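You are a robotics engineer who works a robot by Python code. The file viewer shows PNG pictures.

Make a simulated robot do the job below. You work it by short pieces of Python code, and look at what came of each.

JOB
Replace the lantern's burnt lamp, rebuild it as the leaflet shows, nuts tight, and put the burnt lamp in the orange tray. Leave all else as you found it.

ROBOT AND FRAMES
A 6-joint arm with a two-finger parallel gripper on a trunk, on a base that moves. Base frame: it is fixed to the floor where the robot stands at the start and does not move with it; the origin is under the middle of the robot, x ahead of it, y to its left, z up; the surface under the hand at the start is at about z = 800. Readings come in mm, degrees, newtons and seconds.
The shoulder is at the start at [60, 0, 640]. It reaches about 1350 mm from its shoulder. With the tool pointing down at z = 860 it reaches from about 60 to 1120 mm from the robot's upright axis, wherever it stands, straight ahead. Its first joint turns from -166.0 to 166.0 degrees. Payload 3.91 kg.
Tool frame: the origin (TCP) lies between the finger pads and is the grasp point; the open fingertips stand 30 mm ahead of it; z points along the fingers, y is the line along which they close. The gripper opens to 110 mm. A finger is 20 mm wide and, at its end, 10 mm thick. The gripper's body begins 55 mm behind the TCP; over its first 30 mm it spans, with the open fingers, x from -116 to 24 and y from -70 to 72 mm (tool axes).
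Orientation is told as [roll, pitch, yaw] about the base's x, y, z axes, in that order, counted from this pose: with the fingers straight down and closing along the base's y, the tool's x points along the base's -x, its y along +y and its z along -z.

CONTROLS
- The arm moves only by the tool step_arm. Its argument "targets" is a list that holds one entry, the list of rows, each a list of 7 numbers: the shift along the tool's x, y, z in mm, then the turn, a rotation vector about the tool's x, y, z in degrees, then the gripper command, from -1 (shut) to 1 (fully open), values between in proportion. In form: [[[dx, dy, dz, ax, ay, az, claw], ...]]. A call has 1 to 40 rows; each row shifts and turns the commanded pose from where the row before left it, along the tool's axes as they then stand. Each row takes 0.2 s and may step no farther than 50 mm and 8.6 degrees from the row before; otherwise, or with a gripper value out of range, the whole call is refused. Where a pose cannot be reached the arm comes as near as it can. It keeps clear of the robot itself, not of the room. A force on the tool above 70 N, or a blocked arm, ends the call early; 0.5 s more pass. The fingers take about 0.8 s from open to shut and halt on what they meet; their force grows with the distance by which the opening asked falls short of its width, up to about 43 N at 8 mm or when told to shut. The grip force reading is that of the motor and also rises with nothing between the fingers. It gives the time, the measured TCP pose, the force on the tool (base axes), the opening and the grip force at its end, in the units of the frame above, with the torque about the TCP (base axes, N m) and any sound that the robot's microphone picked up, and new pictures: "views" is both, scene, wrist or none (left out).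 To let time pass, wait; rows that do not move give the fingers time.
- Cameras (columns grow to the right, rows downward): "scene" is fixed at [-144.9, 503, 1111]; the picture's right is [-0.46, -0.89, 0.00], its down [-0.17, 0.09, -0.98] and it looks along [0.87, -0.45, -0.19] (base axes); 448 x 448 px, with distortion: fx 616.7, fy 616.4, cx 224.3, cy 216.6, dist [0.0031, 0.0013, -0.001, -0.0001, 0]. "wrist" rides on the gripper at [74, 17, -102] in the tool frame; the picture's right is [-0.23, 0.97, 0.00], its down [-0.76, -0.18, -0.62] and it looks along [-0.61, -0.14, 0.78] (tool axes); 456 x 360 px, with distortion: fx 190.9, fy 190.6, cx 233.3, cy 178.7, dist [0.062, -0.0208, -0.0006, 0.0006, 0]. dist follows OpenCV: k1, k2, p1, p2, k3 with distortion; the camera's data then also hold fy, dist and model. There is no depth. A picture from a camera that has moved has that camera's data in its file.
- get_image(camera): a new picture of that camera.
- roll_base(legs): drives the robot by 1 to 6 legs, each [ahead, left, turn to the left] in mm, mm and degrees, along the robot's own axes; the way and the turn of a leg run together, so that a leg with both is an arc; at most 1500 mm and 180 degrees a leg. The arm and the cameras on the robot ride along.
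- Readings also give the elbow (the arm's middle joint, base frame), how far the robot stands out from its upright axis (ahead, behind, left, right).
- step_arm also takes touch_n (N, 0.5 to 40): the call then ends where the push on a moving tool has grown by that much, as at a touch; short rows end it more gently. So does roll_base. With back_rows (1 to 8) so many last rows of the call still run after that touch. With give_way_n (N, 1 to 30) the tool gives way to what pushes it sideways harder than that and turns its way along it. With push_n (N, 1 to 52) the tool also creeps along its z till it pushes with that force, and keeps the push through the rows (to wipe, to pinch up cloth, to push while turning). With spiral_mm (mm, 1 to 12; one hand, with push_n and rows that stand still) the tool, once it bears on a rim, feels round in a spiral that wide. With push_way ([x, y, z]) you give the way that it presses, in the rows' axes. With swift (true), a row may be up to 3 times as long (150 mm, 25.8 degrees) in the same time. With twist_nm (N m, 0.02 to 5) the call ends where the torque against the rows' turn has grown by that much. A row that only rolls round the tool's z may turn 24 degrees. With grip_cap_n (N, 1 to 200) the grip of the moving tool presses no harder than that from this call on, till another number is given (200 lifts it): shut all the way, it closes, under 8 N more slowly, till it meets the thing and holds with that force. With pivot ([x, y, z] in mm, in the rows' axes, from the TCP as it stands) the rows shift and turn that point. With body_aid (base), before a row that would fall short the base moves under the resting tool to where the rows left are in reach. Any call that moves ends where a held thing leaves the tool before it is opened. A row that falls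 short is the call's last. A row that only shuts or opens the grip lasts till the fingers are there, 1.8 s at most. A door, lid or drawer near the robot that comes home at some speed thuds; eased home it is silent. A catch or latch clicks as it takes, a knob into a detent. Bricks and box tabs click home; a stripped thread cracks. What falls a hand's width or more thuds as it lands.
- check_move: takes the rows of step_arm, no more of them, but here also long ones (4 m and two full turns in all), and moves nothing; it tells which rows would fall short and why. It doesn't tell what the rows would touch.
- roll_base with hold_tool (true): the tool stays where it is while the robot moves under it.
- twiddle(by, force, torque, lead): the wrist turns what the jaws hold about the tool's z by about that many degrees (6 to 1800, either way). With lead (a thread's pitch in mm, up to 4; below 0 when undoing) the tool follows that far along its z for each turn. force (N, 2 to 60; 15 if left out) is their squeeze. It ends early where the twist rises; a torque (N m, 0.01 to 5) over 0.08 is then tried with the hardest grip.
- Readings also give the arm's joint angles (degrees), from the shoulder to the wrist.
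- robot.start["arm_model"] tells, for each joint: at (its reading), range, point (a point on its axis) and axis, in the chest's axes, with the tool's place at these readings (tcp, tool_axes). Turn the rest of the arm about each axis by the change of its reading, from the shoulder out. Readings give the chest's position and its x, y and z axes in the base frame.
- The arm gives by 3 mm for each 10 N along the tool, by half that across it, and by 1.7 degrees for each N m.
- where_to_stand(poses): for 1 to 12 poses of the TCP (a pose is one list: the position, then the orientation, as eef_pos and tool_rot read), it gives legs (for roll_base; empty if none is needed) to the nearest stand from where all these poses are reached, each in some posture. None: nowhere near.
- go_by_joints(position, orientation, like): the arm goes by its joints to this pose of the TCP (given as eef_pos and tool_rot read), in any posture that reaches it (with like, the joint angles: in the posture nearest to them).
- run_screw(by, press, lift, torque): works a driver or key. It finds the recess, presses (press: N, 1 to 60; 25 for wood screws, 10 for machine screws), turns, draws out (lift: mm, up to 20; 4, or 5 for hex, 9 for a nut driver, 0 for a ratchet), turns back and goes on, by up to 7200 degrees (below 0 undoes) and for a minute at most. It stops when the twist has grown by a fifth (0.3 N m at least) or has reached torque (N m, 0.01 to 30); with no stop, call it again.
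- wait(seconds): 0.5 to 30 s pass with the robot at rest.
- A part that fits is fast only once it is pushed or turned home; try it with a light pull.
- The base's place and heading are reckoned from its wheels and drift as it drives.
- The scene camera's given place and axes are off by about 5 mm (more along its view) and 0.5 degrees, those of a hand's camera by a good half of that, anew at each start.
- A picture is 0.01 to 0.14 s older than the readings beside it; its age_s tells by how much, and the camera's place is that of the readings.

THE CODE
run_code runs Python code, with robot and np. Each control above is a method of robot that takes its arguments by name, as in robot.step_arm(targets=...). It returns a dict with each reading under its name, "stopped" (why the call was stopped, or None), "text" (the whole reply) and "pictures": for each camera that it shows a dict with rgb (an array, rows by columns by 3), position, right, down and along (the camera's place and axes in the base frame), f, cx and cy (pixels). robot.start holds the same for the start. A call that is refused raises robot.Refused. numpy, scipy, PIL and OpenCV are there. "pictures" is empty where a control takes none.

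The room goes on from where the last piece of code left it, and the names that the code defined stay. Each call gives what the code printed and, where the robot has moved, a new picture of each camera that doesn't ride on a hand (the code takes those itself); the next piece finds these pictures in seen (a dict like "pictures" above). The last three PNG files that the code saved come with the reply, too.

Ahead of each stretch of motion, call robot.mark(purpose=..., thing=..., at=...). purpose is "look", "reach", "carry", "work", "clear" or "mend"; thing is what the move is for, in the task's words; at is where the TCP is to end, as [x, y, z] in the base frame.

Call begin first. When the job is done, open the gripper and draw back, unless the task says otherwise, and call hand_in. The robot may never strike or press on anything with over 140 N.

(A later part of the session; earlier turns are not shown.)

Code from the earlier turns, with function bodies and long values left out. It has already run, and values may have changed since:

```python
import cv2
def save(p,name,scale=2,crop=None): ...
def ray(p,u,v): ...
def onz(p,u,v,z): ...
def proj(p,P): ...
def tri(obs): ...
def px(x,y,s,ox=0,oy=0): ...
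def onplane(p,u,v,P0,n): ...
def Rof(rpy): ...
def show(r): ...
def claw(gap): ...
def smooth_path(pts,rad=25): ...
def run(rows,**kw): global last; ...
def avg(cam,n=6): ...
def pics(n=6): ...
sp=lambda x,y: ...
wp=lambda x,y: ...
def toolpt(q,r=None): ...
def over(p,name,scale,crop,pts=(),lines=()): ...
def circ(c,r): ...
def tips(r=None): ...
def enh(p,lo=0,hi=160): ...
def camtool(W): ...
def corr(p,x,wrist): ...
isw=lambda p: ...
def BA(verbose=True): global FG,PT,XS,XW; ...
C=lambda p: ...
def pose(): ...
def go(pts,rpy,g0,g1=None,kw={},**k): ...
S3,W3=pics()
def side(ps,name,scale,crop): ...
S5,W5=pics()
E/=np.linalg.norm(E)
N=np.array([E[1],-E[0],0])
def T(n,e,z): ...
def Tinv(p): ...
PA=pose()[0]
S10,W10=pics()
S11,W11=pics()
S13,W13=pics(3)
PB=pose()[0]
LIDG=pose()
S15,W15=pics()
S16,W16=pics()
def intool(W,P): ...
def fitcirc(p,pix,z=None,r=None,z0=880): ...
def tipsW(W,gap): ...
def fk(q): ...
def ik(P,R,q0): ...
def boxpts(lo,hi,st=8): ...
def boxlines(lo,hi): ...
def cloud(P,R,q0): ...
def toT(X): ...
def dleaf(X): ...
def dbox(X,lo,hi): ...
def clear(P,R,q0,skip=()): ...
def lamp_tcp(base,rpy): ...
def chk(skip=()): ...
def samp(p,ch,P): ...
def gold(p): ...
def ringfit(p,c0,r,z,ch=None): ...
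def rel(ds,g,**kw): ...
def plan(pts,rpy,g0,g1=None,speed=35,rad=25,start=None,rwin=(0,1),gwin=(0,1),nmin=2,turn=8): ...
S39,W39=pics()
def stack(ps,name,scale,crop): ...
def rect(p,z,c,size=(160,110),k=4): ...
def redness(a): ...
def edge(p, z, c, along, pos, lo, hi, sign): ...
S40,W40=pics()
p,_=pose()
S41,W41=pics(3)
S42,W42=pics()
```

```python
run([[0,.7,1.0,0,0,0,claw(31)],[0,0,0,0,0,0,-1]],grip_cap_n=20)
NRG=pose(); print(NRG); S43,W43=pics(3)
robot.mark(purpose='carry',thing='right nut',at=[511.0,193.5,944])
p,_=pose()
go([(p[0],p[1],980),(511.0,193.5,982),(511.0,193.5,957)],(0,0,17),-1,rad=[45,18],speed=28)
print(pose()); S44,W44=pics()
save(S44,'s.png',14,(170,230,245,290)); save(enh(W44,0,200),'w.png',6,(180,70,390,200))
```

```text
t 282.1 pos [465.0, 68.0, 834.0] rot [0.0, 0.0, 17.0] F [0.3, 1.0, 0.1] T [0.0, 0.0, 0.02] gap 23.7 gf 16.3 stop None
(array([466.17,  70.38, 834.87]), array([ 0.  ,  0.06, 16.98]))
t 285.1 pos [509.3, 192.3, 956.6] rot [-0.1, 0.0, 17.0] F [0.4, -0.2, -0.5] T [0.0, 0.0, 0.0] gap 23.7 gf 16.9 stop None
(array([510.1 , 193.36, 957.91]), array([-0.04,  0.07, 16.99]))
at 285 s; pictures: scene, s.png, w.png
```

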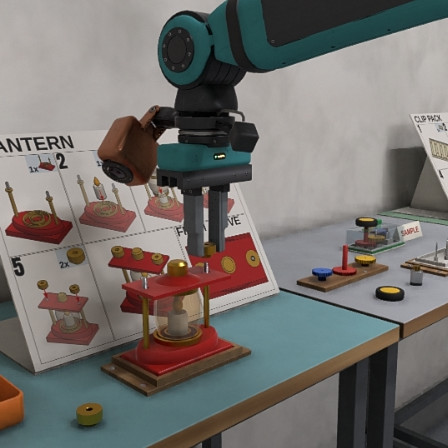

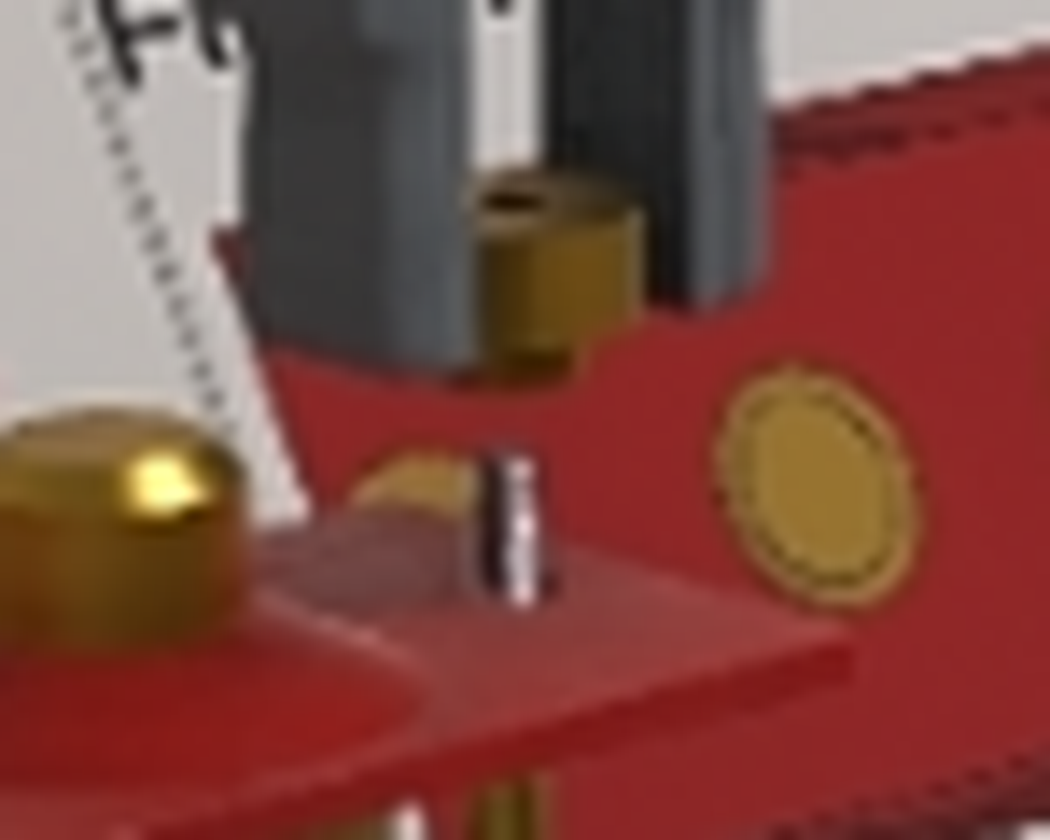

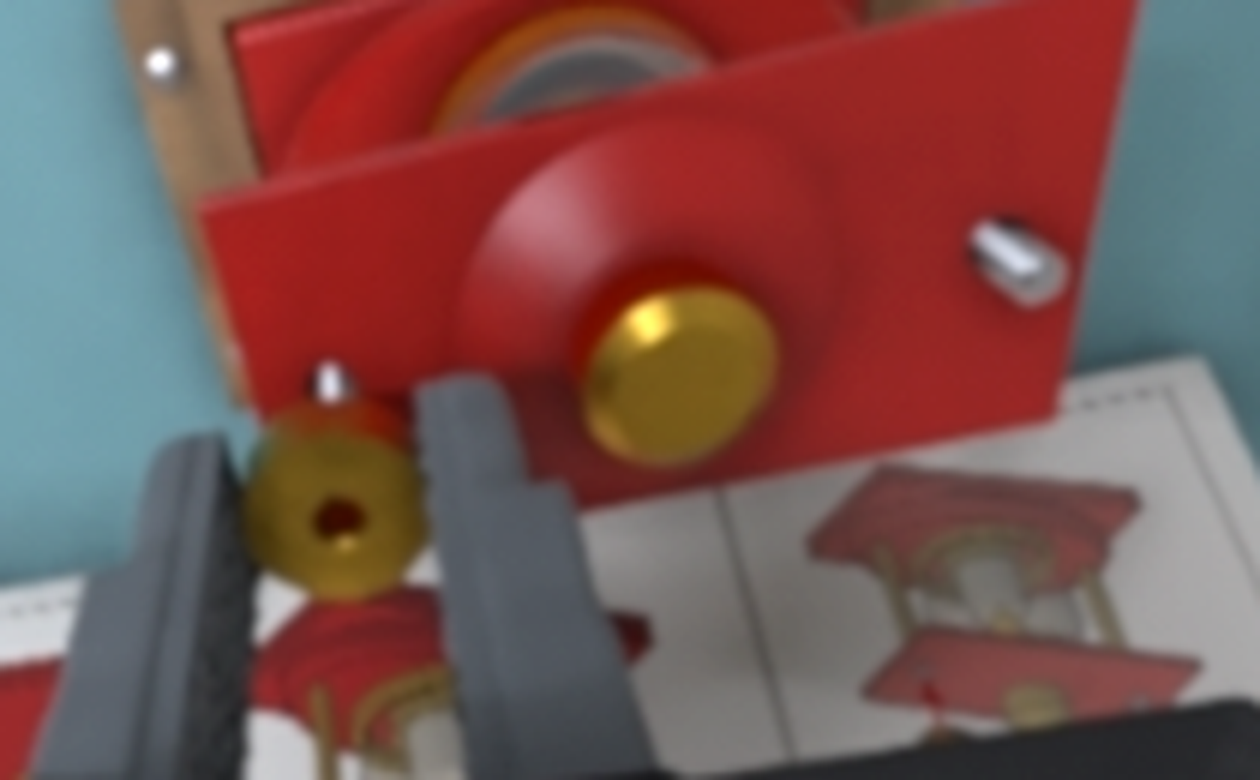

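```python
cw=C(W44);t,R=camtool(W44)
znt=815.8+(t[2]-camtool(W43)[0][2]); nc=onz(cw,*px(339,519,6,180,70),znt); print(t,nc,intool(W44,nc))
print('tri nut',tri([(cw,*px(339,519,6,180,70)),(C(S44),*px(510,201,14,170,230))]))
sb=onz(cw,*px(333,361,6,180,70),904); print('stud front base',sb,'-> centre',sb+3*N)
lf=edge(cw,904,t,'e',(0,20),-38,-24,1); lr=edge(cw,904,t,'n',(-20,-10),-18,-6,1); print(lf,lr)
c41=C(W41);t41,_=camtool(W41)
print('W41',t41,edge(c41,904,t41,'e',(-46,-26,46),-38,-24,1),edge(c41,904,t41,'n',(-20,-10),-64,-52,1),edge(c41,904,t41,'n',(-20,-10),52,64,-1))
for q in((257,597),(838,480)):
    d=onz(c41,*px(*q,5,130,40),915.5)-t41; print(d@N,d@E)
c10=C(W10);t10,_=camtool(W10); n10=onz(c10,*px(1135-750,318,5,160,90),919.3)
print('W10',edge(c10,904,n10,'e',(0,20),-38,-24,1),edge(c10,904,n10,'n',(-20,-10),-18,-6,1))
print('now',edge(cw,904,nc,'e',(0,20),-38,-24,1),edge(cw,904,nc,'n',(-20,-10),-18,-6,1))
over(enh(cw,0,200),'w.png',14,(205,115,270,180),lines=[circ(nc,3),circ(nc,12.3),circ([nc[0],nc[1],904],3)])
```

```text
[510.31 192.72 958.23] [510.35 193.18 939.28] [-0.23  0.42 18.94]
tri nut (array([511.1 , 193.33, 938.17]), [0.1, 0.1])
stud front base [505.24 192.29 904.  ] -> centre [508.12 193.14 904.  ]
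[-30.15 -31.04] [-13.31 -13.11]
W41 [498.35 238.16 941.46] [-32.99 -31.19 -33.66] [-58.08 -58.  ] [57.6  57.65]
-2.418319710993467 -44.19966269740203
-3.025324609732646 46.88734232842838
W10 [-29.97 -30.39] [-13.17 -13.3 ]
now [-30.12 -31.32] [-13.74 -13.53]
at 285 s; pictures: w.png
```

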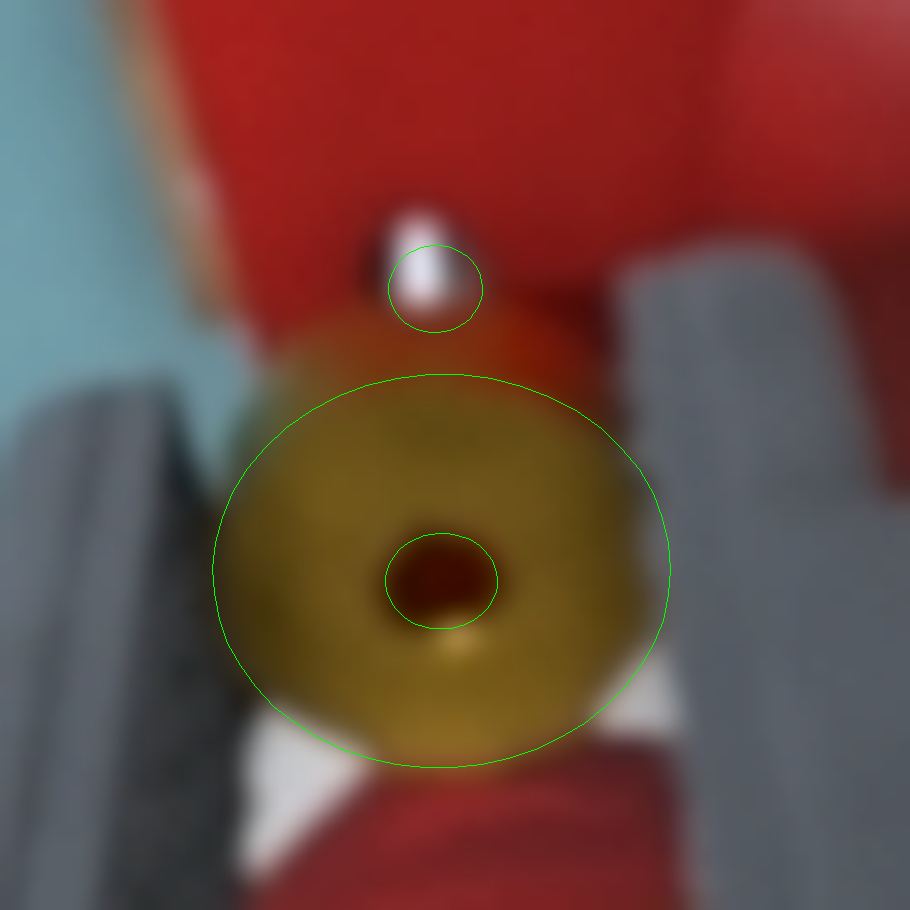

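```python
run([[.2,0,2,0,0,0,-1],[0,0,2,0,0,0,-1]]+[[0,0,1.5,0,0,0,-1]]*10,touch_n=4)
print(pose()); S45,W45=pics()
side([S11,S45],'s.png',10,(170,230,245,290)); side([W10,W45],'w.png',5,(160,90,310,220))
```

```text
t 288.0 pos [510.3, 191.3, 941.6] rot [0.1, 0.1, 17.2] F [0.2, 1.4, 1.1] T [0.04, 0.06, -0.02] gap 23.7 gf 16.6 stop stopped in row 12: the force on the tool changed by as much as was asked; the commanded pose now lies on the row's line, as far along as the tool got
(array([510.78, 192.58, 943.25]), array([ 0.13,  0.11, 17.09]))
at 288 s; pictures: scene, s.png, w.png
```

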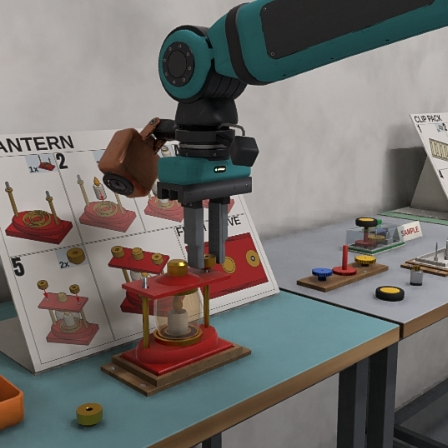

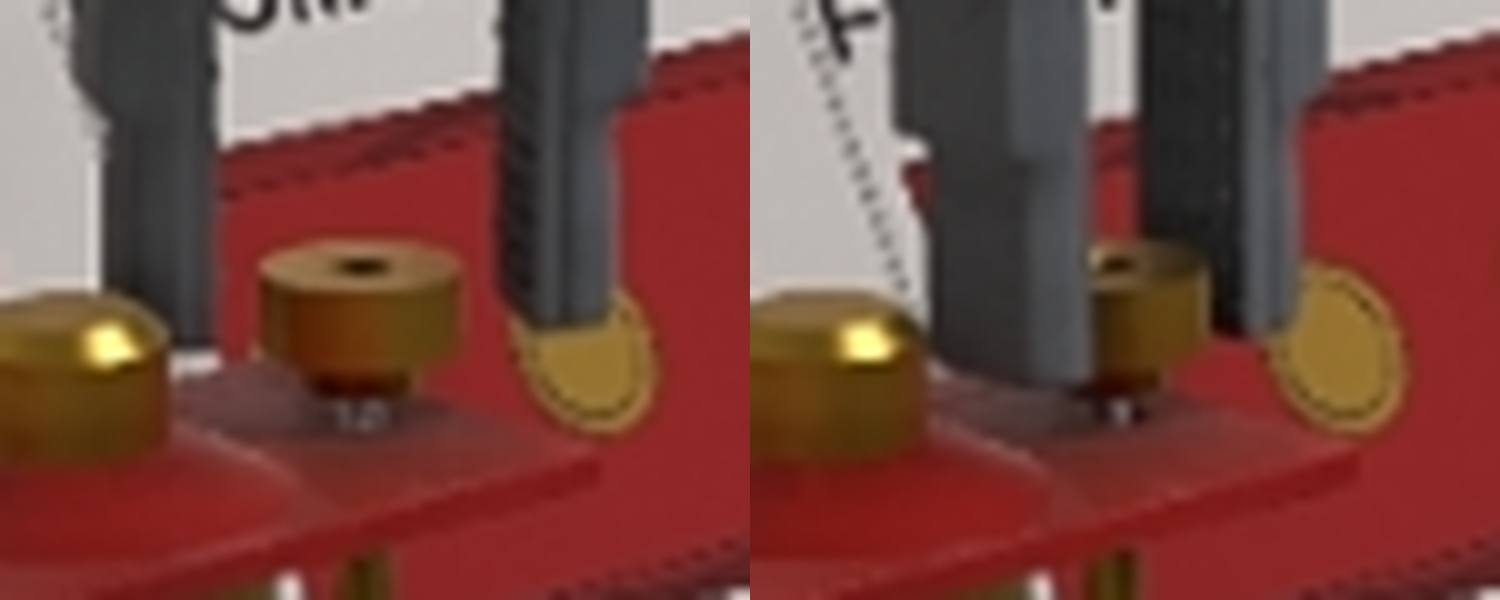

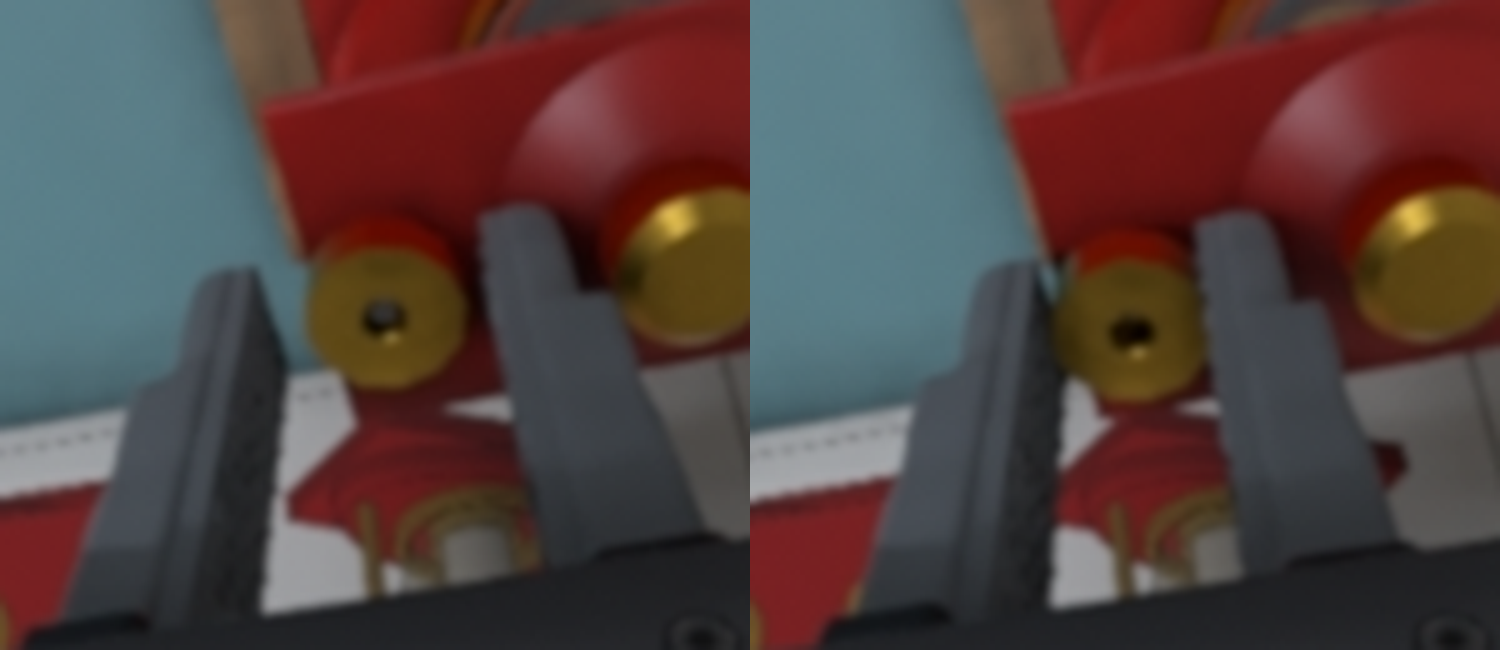

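```python
robot.mark(purpose='work',thing='right nut',at=[510.8,193,940])
last=robot.twiddle(by=900,force=20,torque=0.4,lead=0.9); print(last['text'])
print(pose()); S46,W46=pics()
side([S10,S46],'s.png',10,(170,230,245,290)); side([W10,W46],'w.png',5,(160,90,310,220))
```

```text
clock: 328.9
eef_pos: [510.8, 192.9, 938.4]
tool_rot: [-0.4, -0.3, 17.6]
contact_force: [0.3, -0.5, 0.1]
mean force: [-0.13, 0.2, -0.26]
torque: [0.02, -0.02, 0.0]
finger_gap: 37.5
gripper_force: 0.1
joint angles: [-23.3, -9.8, 0.0, 113.7, -0.5, 75.7, 5.8]
elbow: [10.7, -22.9, 1232.7]
robot x, y, heading: [-5.2, -0.5, 0.1]
stands out: [626.0, 305.0, 309.0, 305.0]
chest position: [61.6, 1.0, 640.2]
chest axes: [[1.0, 0.0, -0.0021], [0.0, 1.0, -0.0005], [0.0021, 0.0005, 1.0]]
fingers rolled: 900.0
strokes: 7
(array([511.32, 193.28, 939.66]), array([-0.38, -0.35, 17.56]))
at 329 s; pictures: scene, s.png, w.png
```

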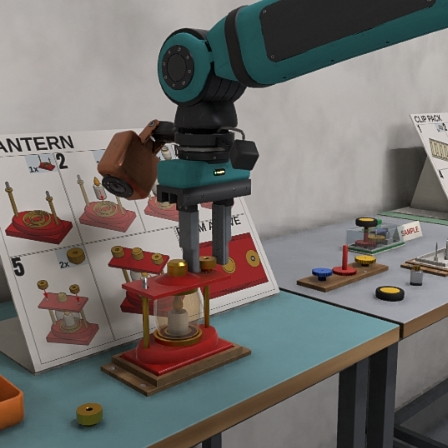

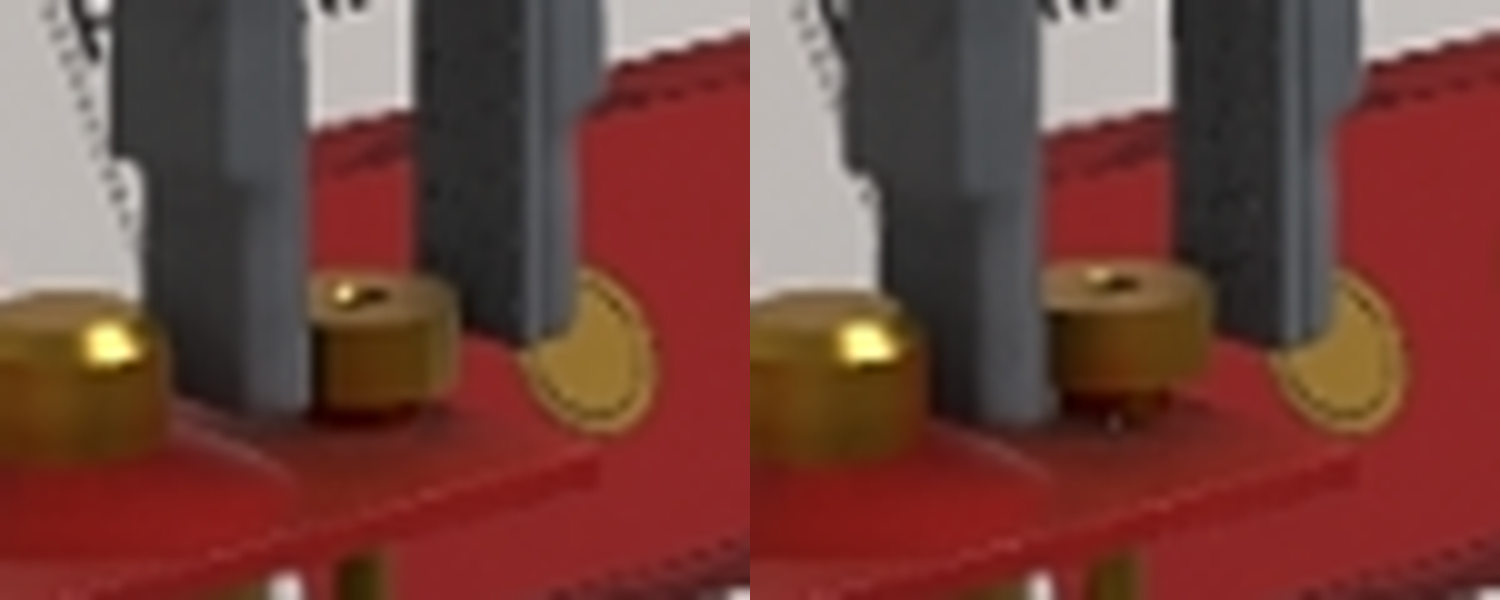

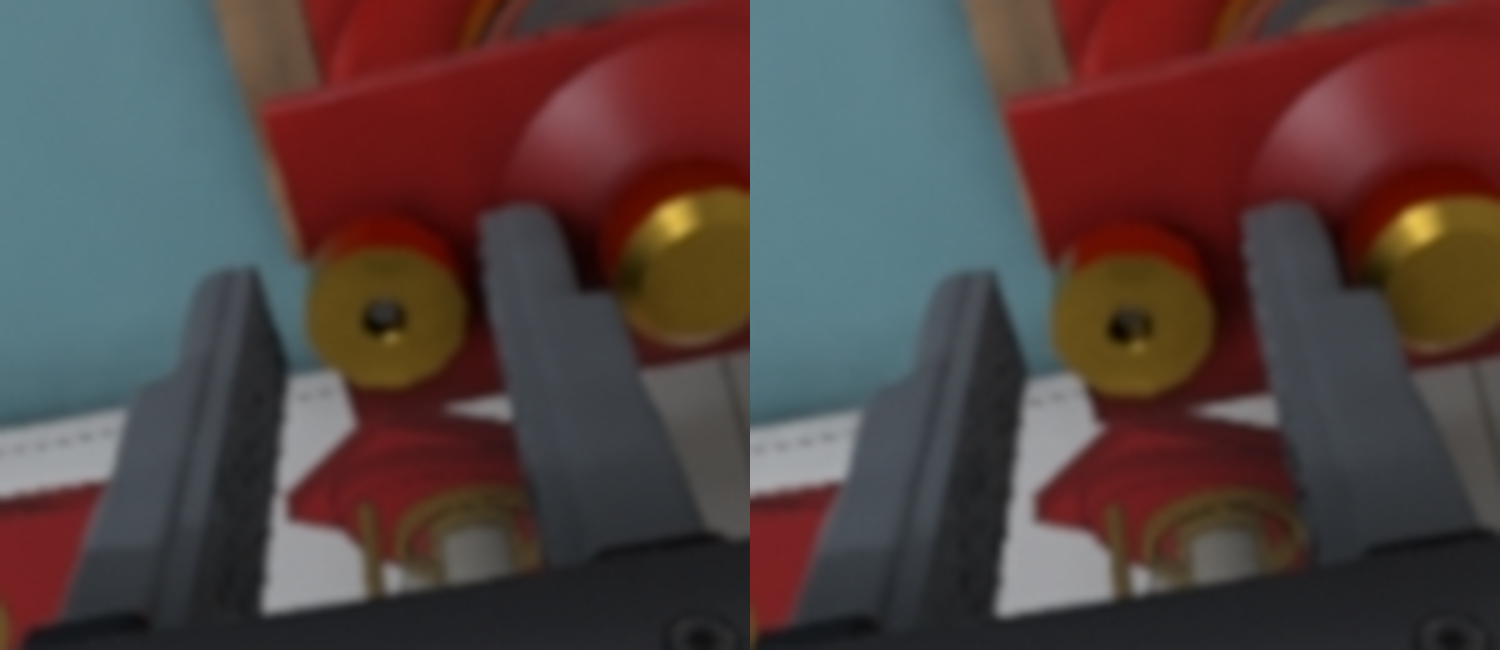

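```python
run([[0,0,-2.2,0,0,0,claw(37.5)]])
last=robot.twiddle(by=900,force=20,torque=0.4,lead=0.9); print(last['text'])
print(pose()); S47,W47=pics()
side([S10,S47],'s.png',10,(170,230,245,290)); side([W10,W47],'w.png',5,(160,90,310,220))
```

```text
t 329.5 pos [510.5, 191.0, 941.3] rot [-0.4, -0.3, 17.6] F [-0.1, 0.2, 0.6] T [0.01, -0.01, 0.0] gap 37.5 gf 0.1 stop None
clock: 369.0
eef_pos: [510.9, 192.1, 939.0]
tool_rot: [-0.4, -0.7, 12.3]
contact_force: [0.3, 0.2, 0.0]
mean force: [1.0, 0.23, -0.44]
torque: [0.01, 0.02, 0.03]
finger_gap: 37.4
gripper_force: 0.0
joint angles: [-23.4, -9.9, 0.0, 113.8, -0.7, 75.4, 11.3]
elbow: [10.2, -21.9, 1231.9]
robot x, y, heading: [-5.2, -0.5, 0.1]
stands out: [627.0, 305.0, 305.0, 305.0]
chest position: [61.6, 1.0, 640.1]
chest axes: [[1.0, 0.0, -0.0021], [0.0, 1.0, -0.0005], [0.0021, 0.0005, 1.0]]
fingers rolled: 603.0
strokes: 7
stopped: the twist at the wrist rose to the torque asked for
(array([511.57, 193.25, 939.94]), array([-0.51, -0.69, 12.29]))
at 369 s; pictures: scene, s.png, w.png
```

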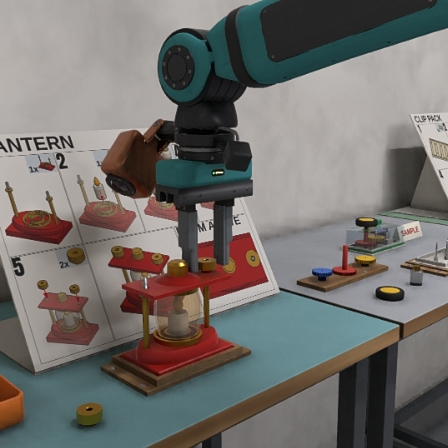

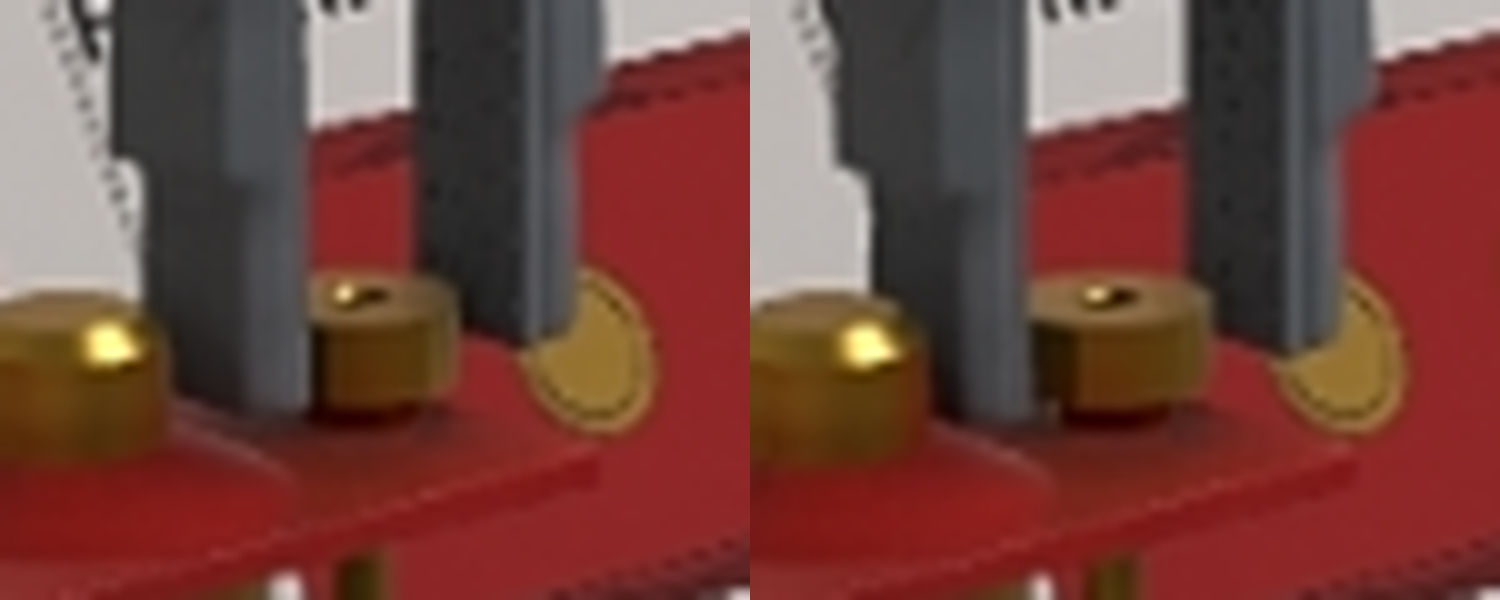

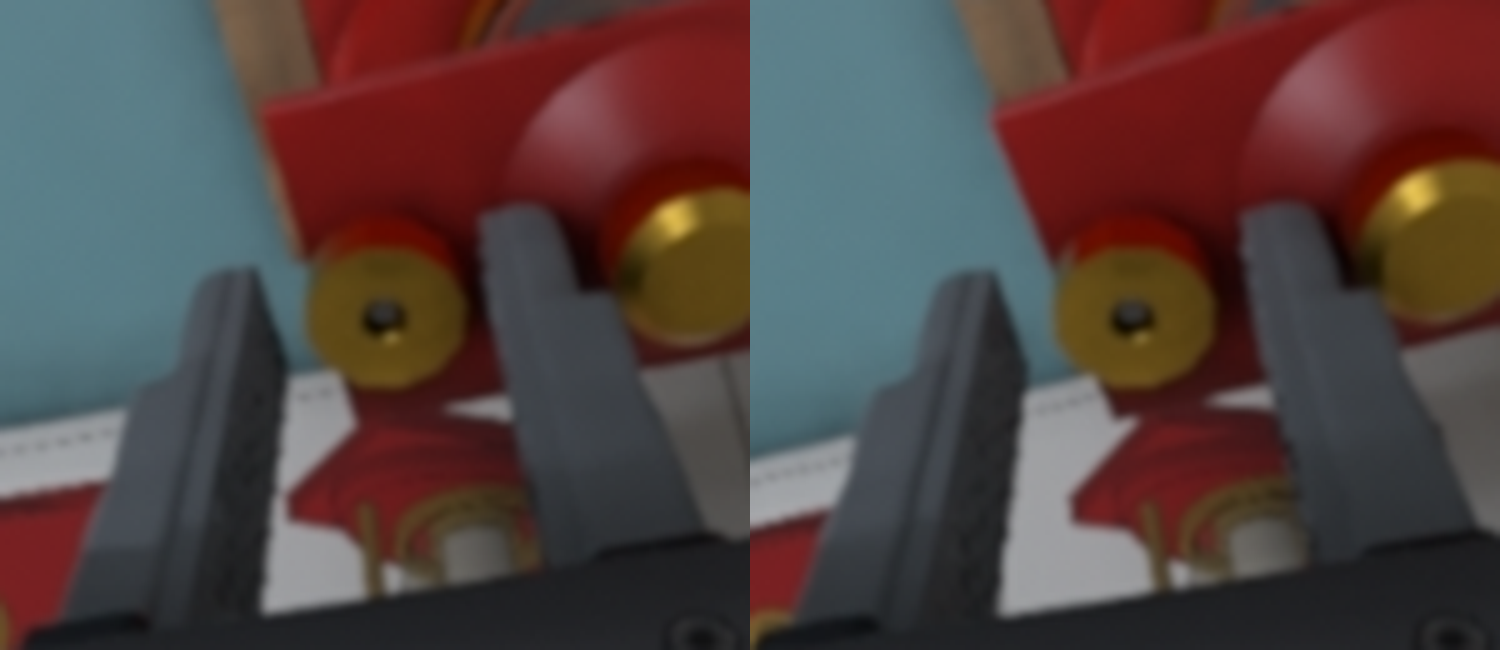

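```python
p,_=pose()
robot.mark(purpose='reach',thing='left nut',at=[float(PA[0]),float(PA[1]),837.0])
go([(p[0],p[1],985),(PA[0],PA[1],978),(PA[0],PA[1],837)],(0,0,16.8),claw(37.4),rad=[22,45],speed=32,rwin=(.1,.8))
print(pose(),PA); S48,W48=pics()
side([W43,W48],'w.png',7,(185,110,290,190))
```

```text
t 372.5 pos [407.4, 370.1, 836.0] rot [0.1, -0.1, 16.7] F [-0.6, 0.3, 0.0] T [-0.01, 0.0, -0.02] gap 37.4 gf 0.1 stop None
(array([408.17, 371.48, 837.19]), array([ 0.15, -0.1 , 16.66])) [407.53 368.84 835.37]
at 372 s; pictures: scene, w.png
```

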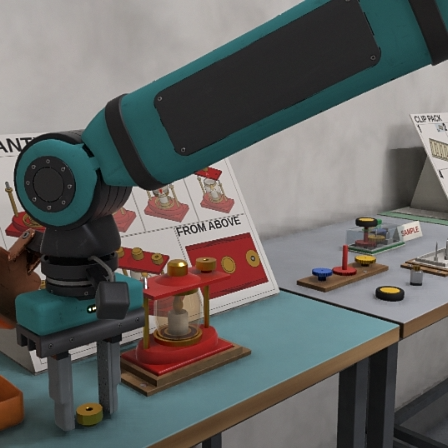

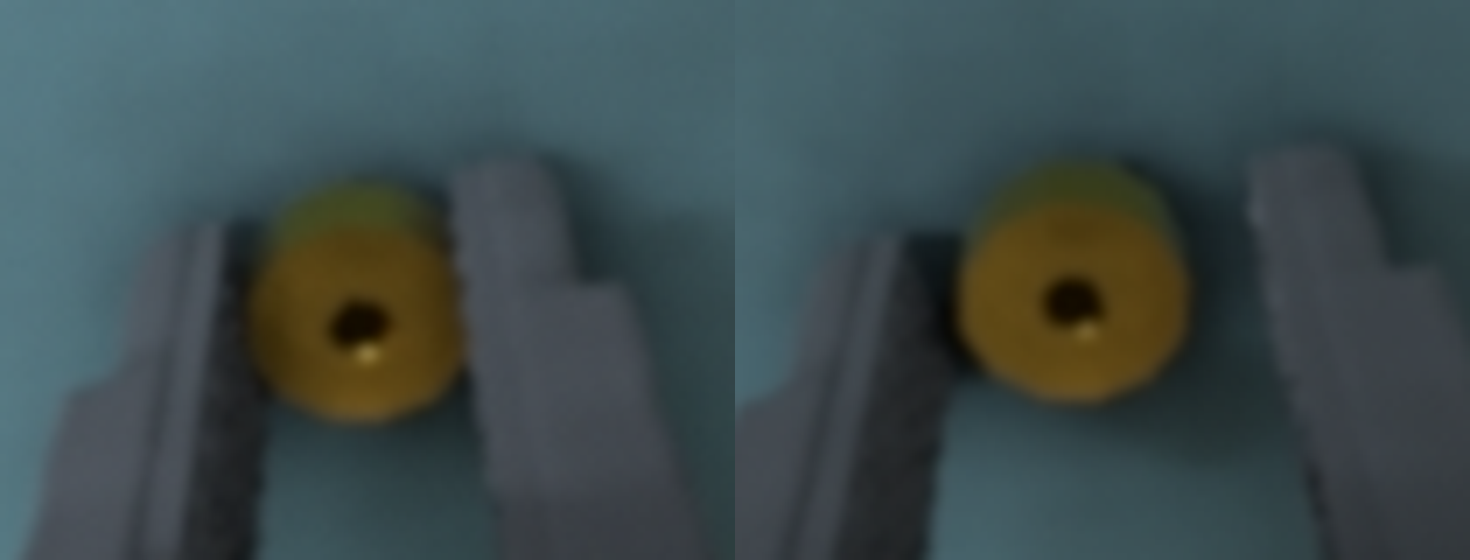

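```python
q=intool(W48,onz(C(W48),*px(1073-735,302,7,185,110),815.7)); print(q)
run([[float(q[0]),float(q[1]-.4),0,0,0,0,claw(32)],[0,0,0,0,0,0,-1]],grip_cap_n=20)
print(pose()); S49,W49=pics(3)
robot.mark(purpose='carry',thing='left nut',at=[484.3,281.2,945])
p,_=pose()
go([(p[0],p[1],982),(484.3,281.3,984),(484.3,281.3,959)],(0,0,17),-1,rad=[45,18],speed=28)
print(pose()); S50,W50=pics()
save(S50,'s.png',14,(108,242,183,302))
cw=C(W50);t,R=camtool(W50)
def darkc(p,u,v,r=6):
    a=p['rgb'][int(v)-r:int(v)+r+1,int(u)-r:int(u)+r+1,1].astype(float); th=(a.min()+np.median(a))/2; w=np.clip(th-a,0,None)>0
    yy,xx=np.mgrid[int(v)-r:int(v)+r+1,int(u)-r:int(u)+r+1]; return xx[w].mean(),yy[w].mean()
print(darkc(W44,236,156),px(339,519,6,180,70),darkc(W50,236,155))
znt=815.7+(t[2]-camtool(W49)[0][2]); nc=onz(cw,*darkc(W50,236,155),znt); print(t,nc,intool(W50,nc))
print('now',edge(cw,904,nc,'e',(0,-15),-38,-24,1),edge(cw,904,nc,'n',(-22,-14),6,18,-1))
c3=C(W3); n3=onz(c3,*px(379,318,5,160,90),919.3)
print('W3',edge(c3,904,n3,'e',(0,-15),-38,-24,1),edge(c3,904,n3,'n',(-22,-14),6,18,-1))
over(enh(cw,0,200),'w.png',14,(205,95,270,180),lines=[circ(nc,3),circ(nc,12.3),circ([nc[0],nc[1],904],3)])
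```

```text
[ 1.59 -1.65 21.66]
t 373.7 pos [407.4, 367.7, 835.4] rot [0.1, 0.0, 16.7] F [0.0, 0.7, -0.1] T [0.0, 0.02, -0.05] gap 23.7 gf 16.7 stop None
(array([408.03, 368.93, 835.98]), array([-0.  ,  0.11, 16.65]))
t 376.8 pos [483.6, 278.9, 960.8] rot [-0.3, -0.1, 16.6] F [-0.2, 0.3, 0.0] T [0.01, 0.01, 0.04] gap 23.7 gf 16.2 stop None
(array([484.03, 280.55, 960.9 ]), array([-0.27, -0.09, 16.57]))
(np.float64(236.05263157894737), np.float64(155.8421052631579)) (236.08333333333334, 156.08333333333331) (np.float64(235.6153846153846), np.float64(154.76923076923077))
[483.86 280.51 959.99] [483.43 280.52 940.13] [ 0.43  0.22 19.86]
now [-30.94 -29.82] [13.39 13.41]
W3 [-29.3  -30.88] [12.5  12.57]
at 377 s; pictures: scene, s.png, w.png
```

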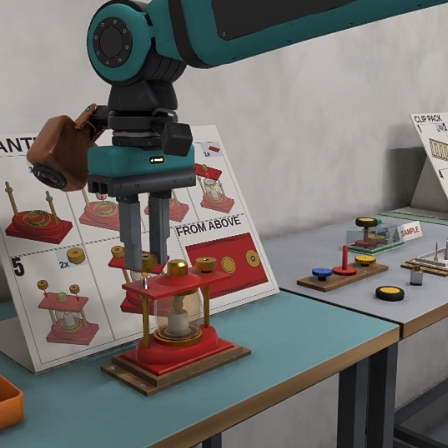

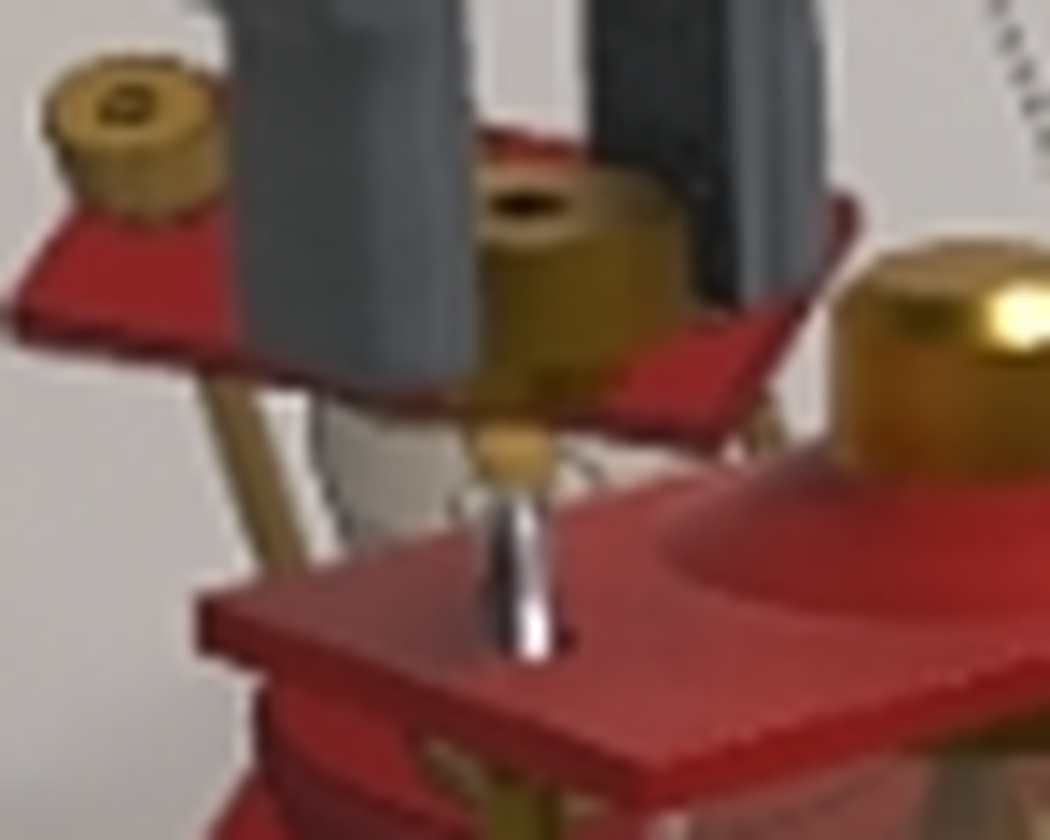

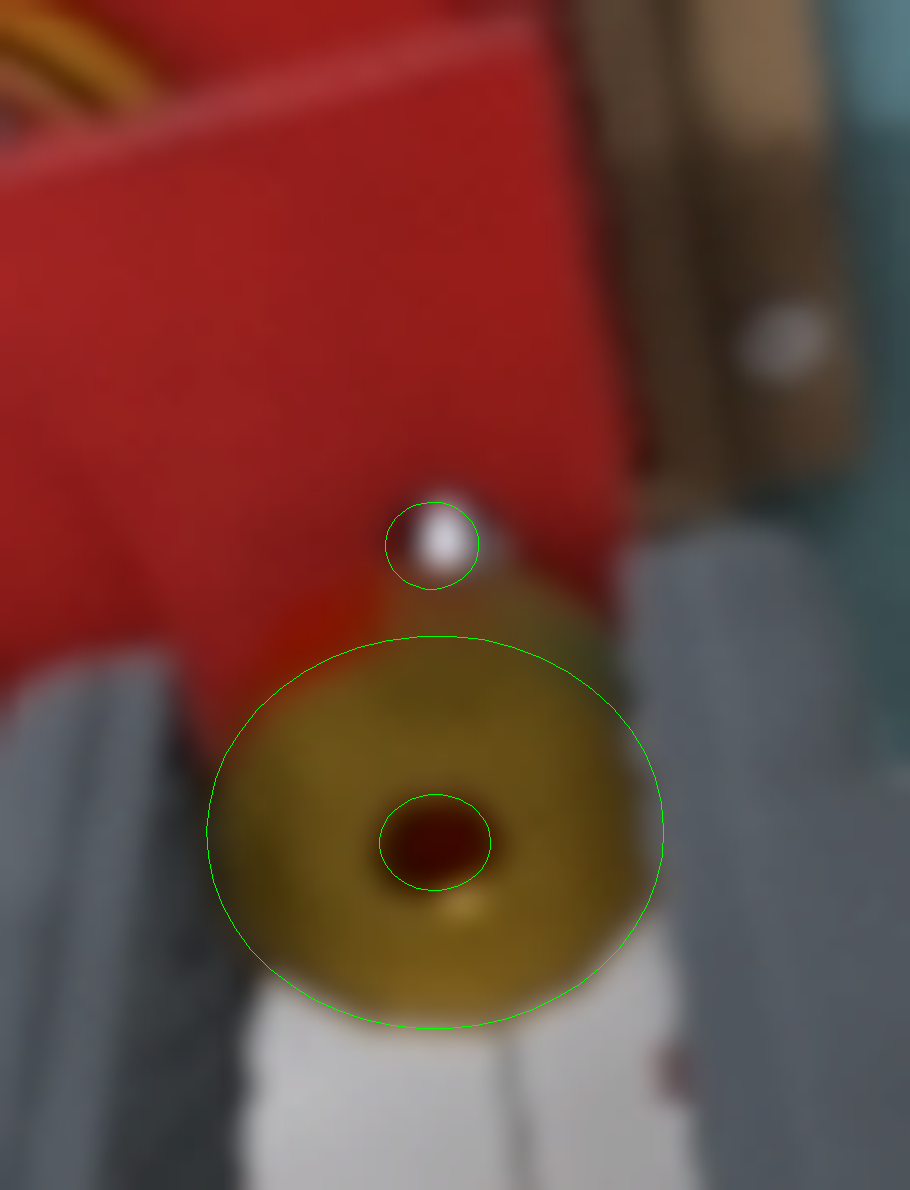

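```python
run([[-.3,.6,2,0,0,0,-1],[-.3,.6,2,0,0,0,-1]]+[[0,0,1.5,0,0,0,-1]]*11,touch_n=4)
print(pose()); S51,W51=pics()
side([S5,S51],'s.png',10,(108,242,183,302)); side([W3,W51],'w.png',5,(160,90,310,220))
```

```text
t 379.8 pos [482.6, 280.6, 942.4] rot [-0.2, -0.2, 16.6] F [1.5, -0.7, 1.3] T [0.03, -0.01, 0.03] gap 23.7 gf 16.7 stop stopped in row 12: the force on the tool changed by as much as was asked; the commanded pose now lies on the row's line, as far along as the tool got
(array([483.15, 281.4 , 943.46]), array([-0.23, -0.19, 16.68]))
at 380 s; pictures: scene, s.png, w.png
```

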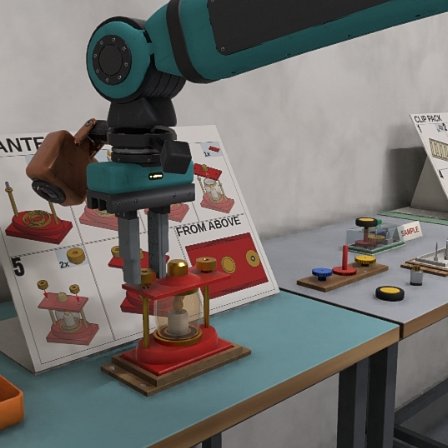

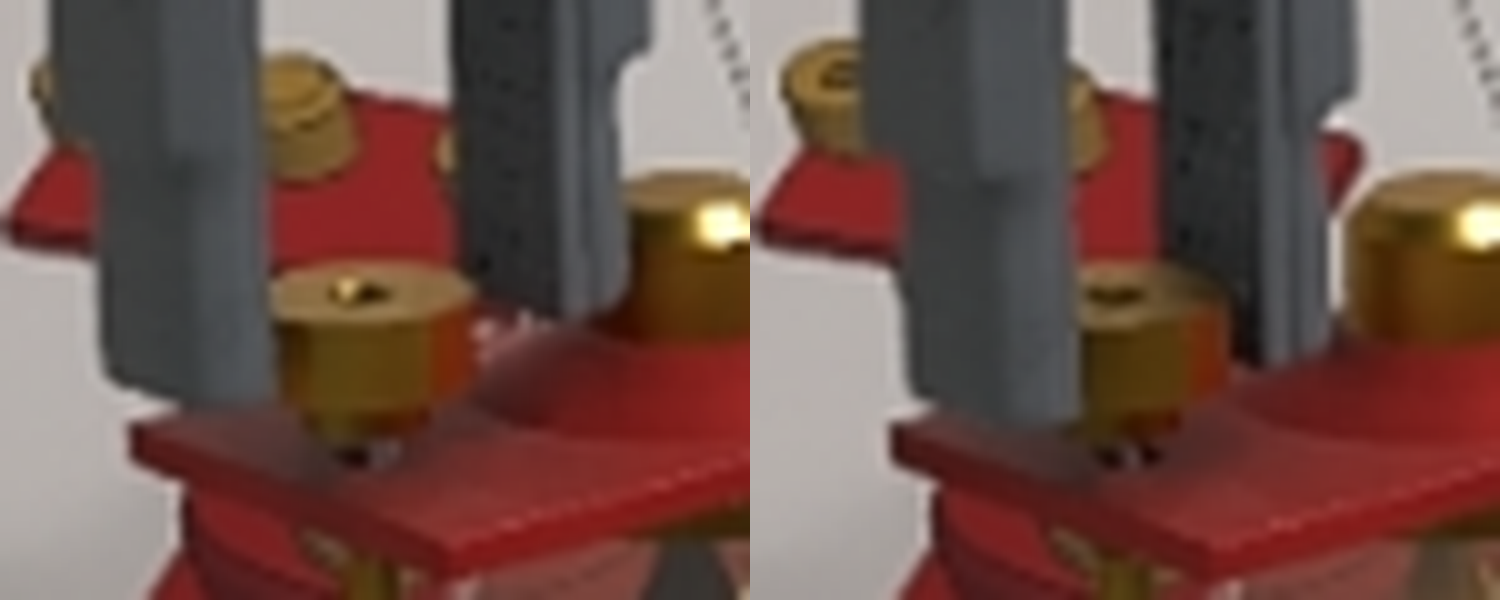

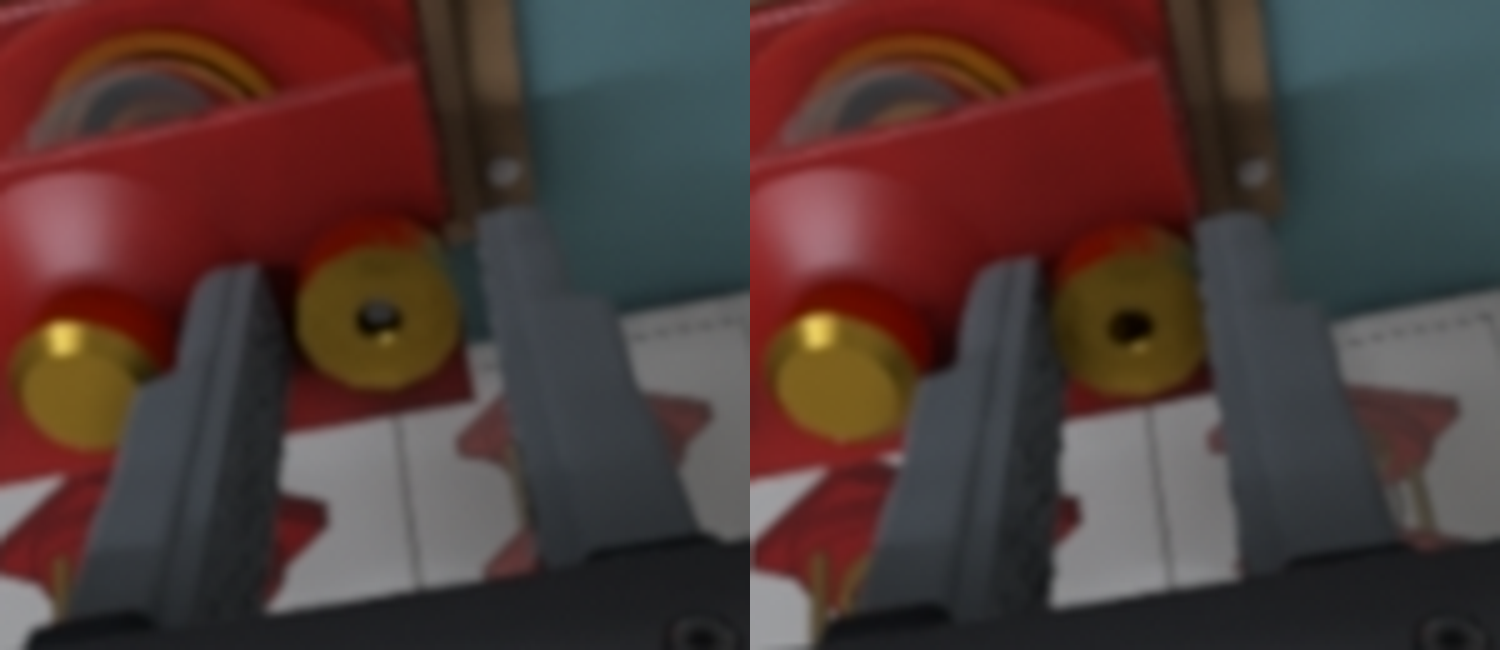

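```python
robot.mark(purpose='work',thing='left nut',at=[483.8,281.3,940])
last=robot.twiddle(by=1800,force=20,torque=0.4,lead=0.7); print(last['text'])
print(pose()); S52,W52=pics()
side([S3,S52],'s.png',10,(108,242,183,302)); side([W3,W52],'w.png',5,(160,90,310,220))
```

```text
clock: 438.2
eef_pos: [483.1, 279.6, 941.5]
tool_rot: [0.1, -0.2, -112.7]
contact_force: [-0.1, -0.5, -0.3]
mean force: [0.31, 0.16, 0.66]
torque: [0.0, 0.0, -0.02]
finger_gap: 37.7
gripper_force: 0.1
joint angles: [-33.7, -7.9, 0.0, 111.7, -0.1, 76.2, 146.5]
elbow: [29.2, -21.2, 1234.3]
robot x, y, heading: [-5.2, -0.5, 0.1]
stands out: [552.0, 305.0, 369.0, 305.0]
chest position: [61.0, 0.0, 640.3]
chest axes: [[1.0, 0.0, -0.0021], [0.0, 1.0, -0.0008], [0.0021, 0.0008, 1.0]]
fingers rolled: 1390.0
strokes: 9
(array([483.92, 281.01, 942.65]), array([   0.09,   -0.19, -112.81]))
at 438 s; pictures: scene, s.png, w.png
```

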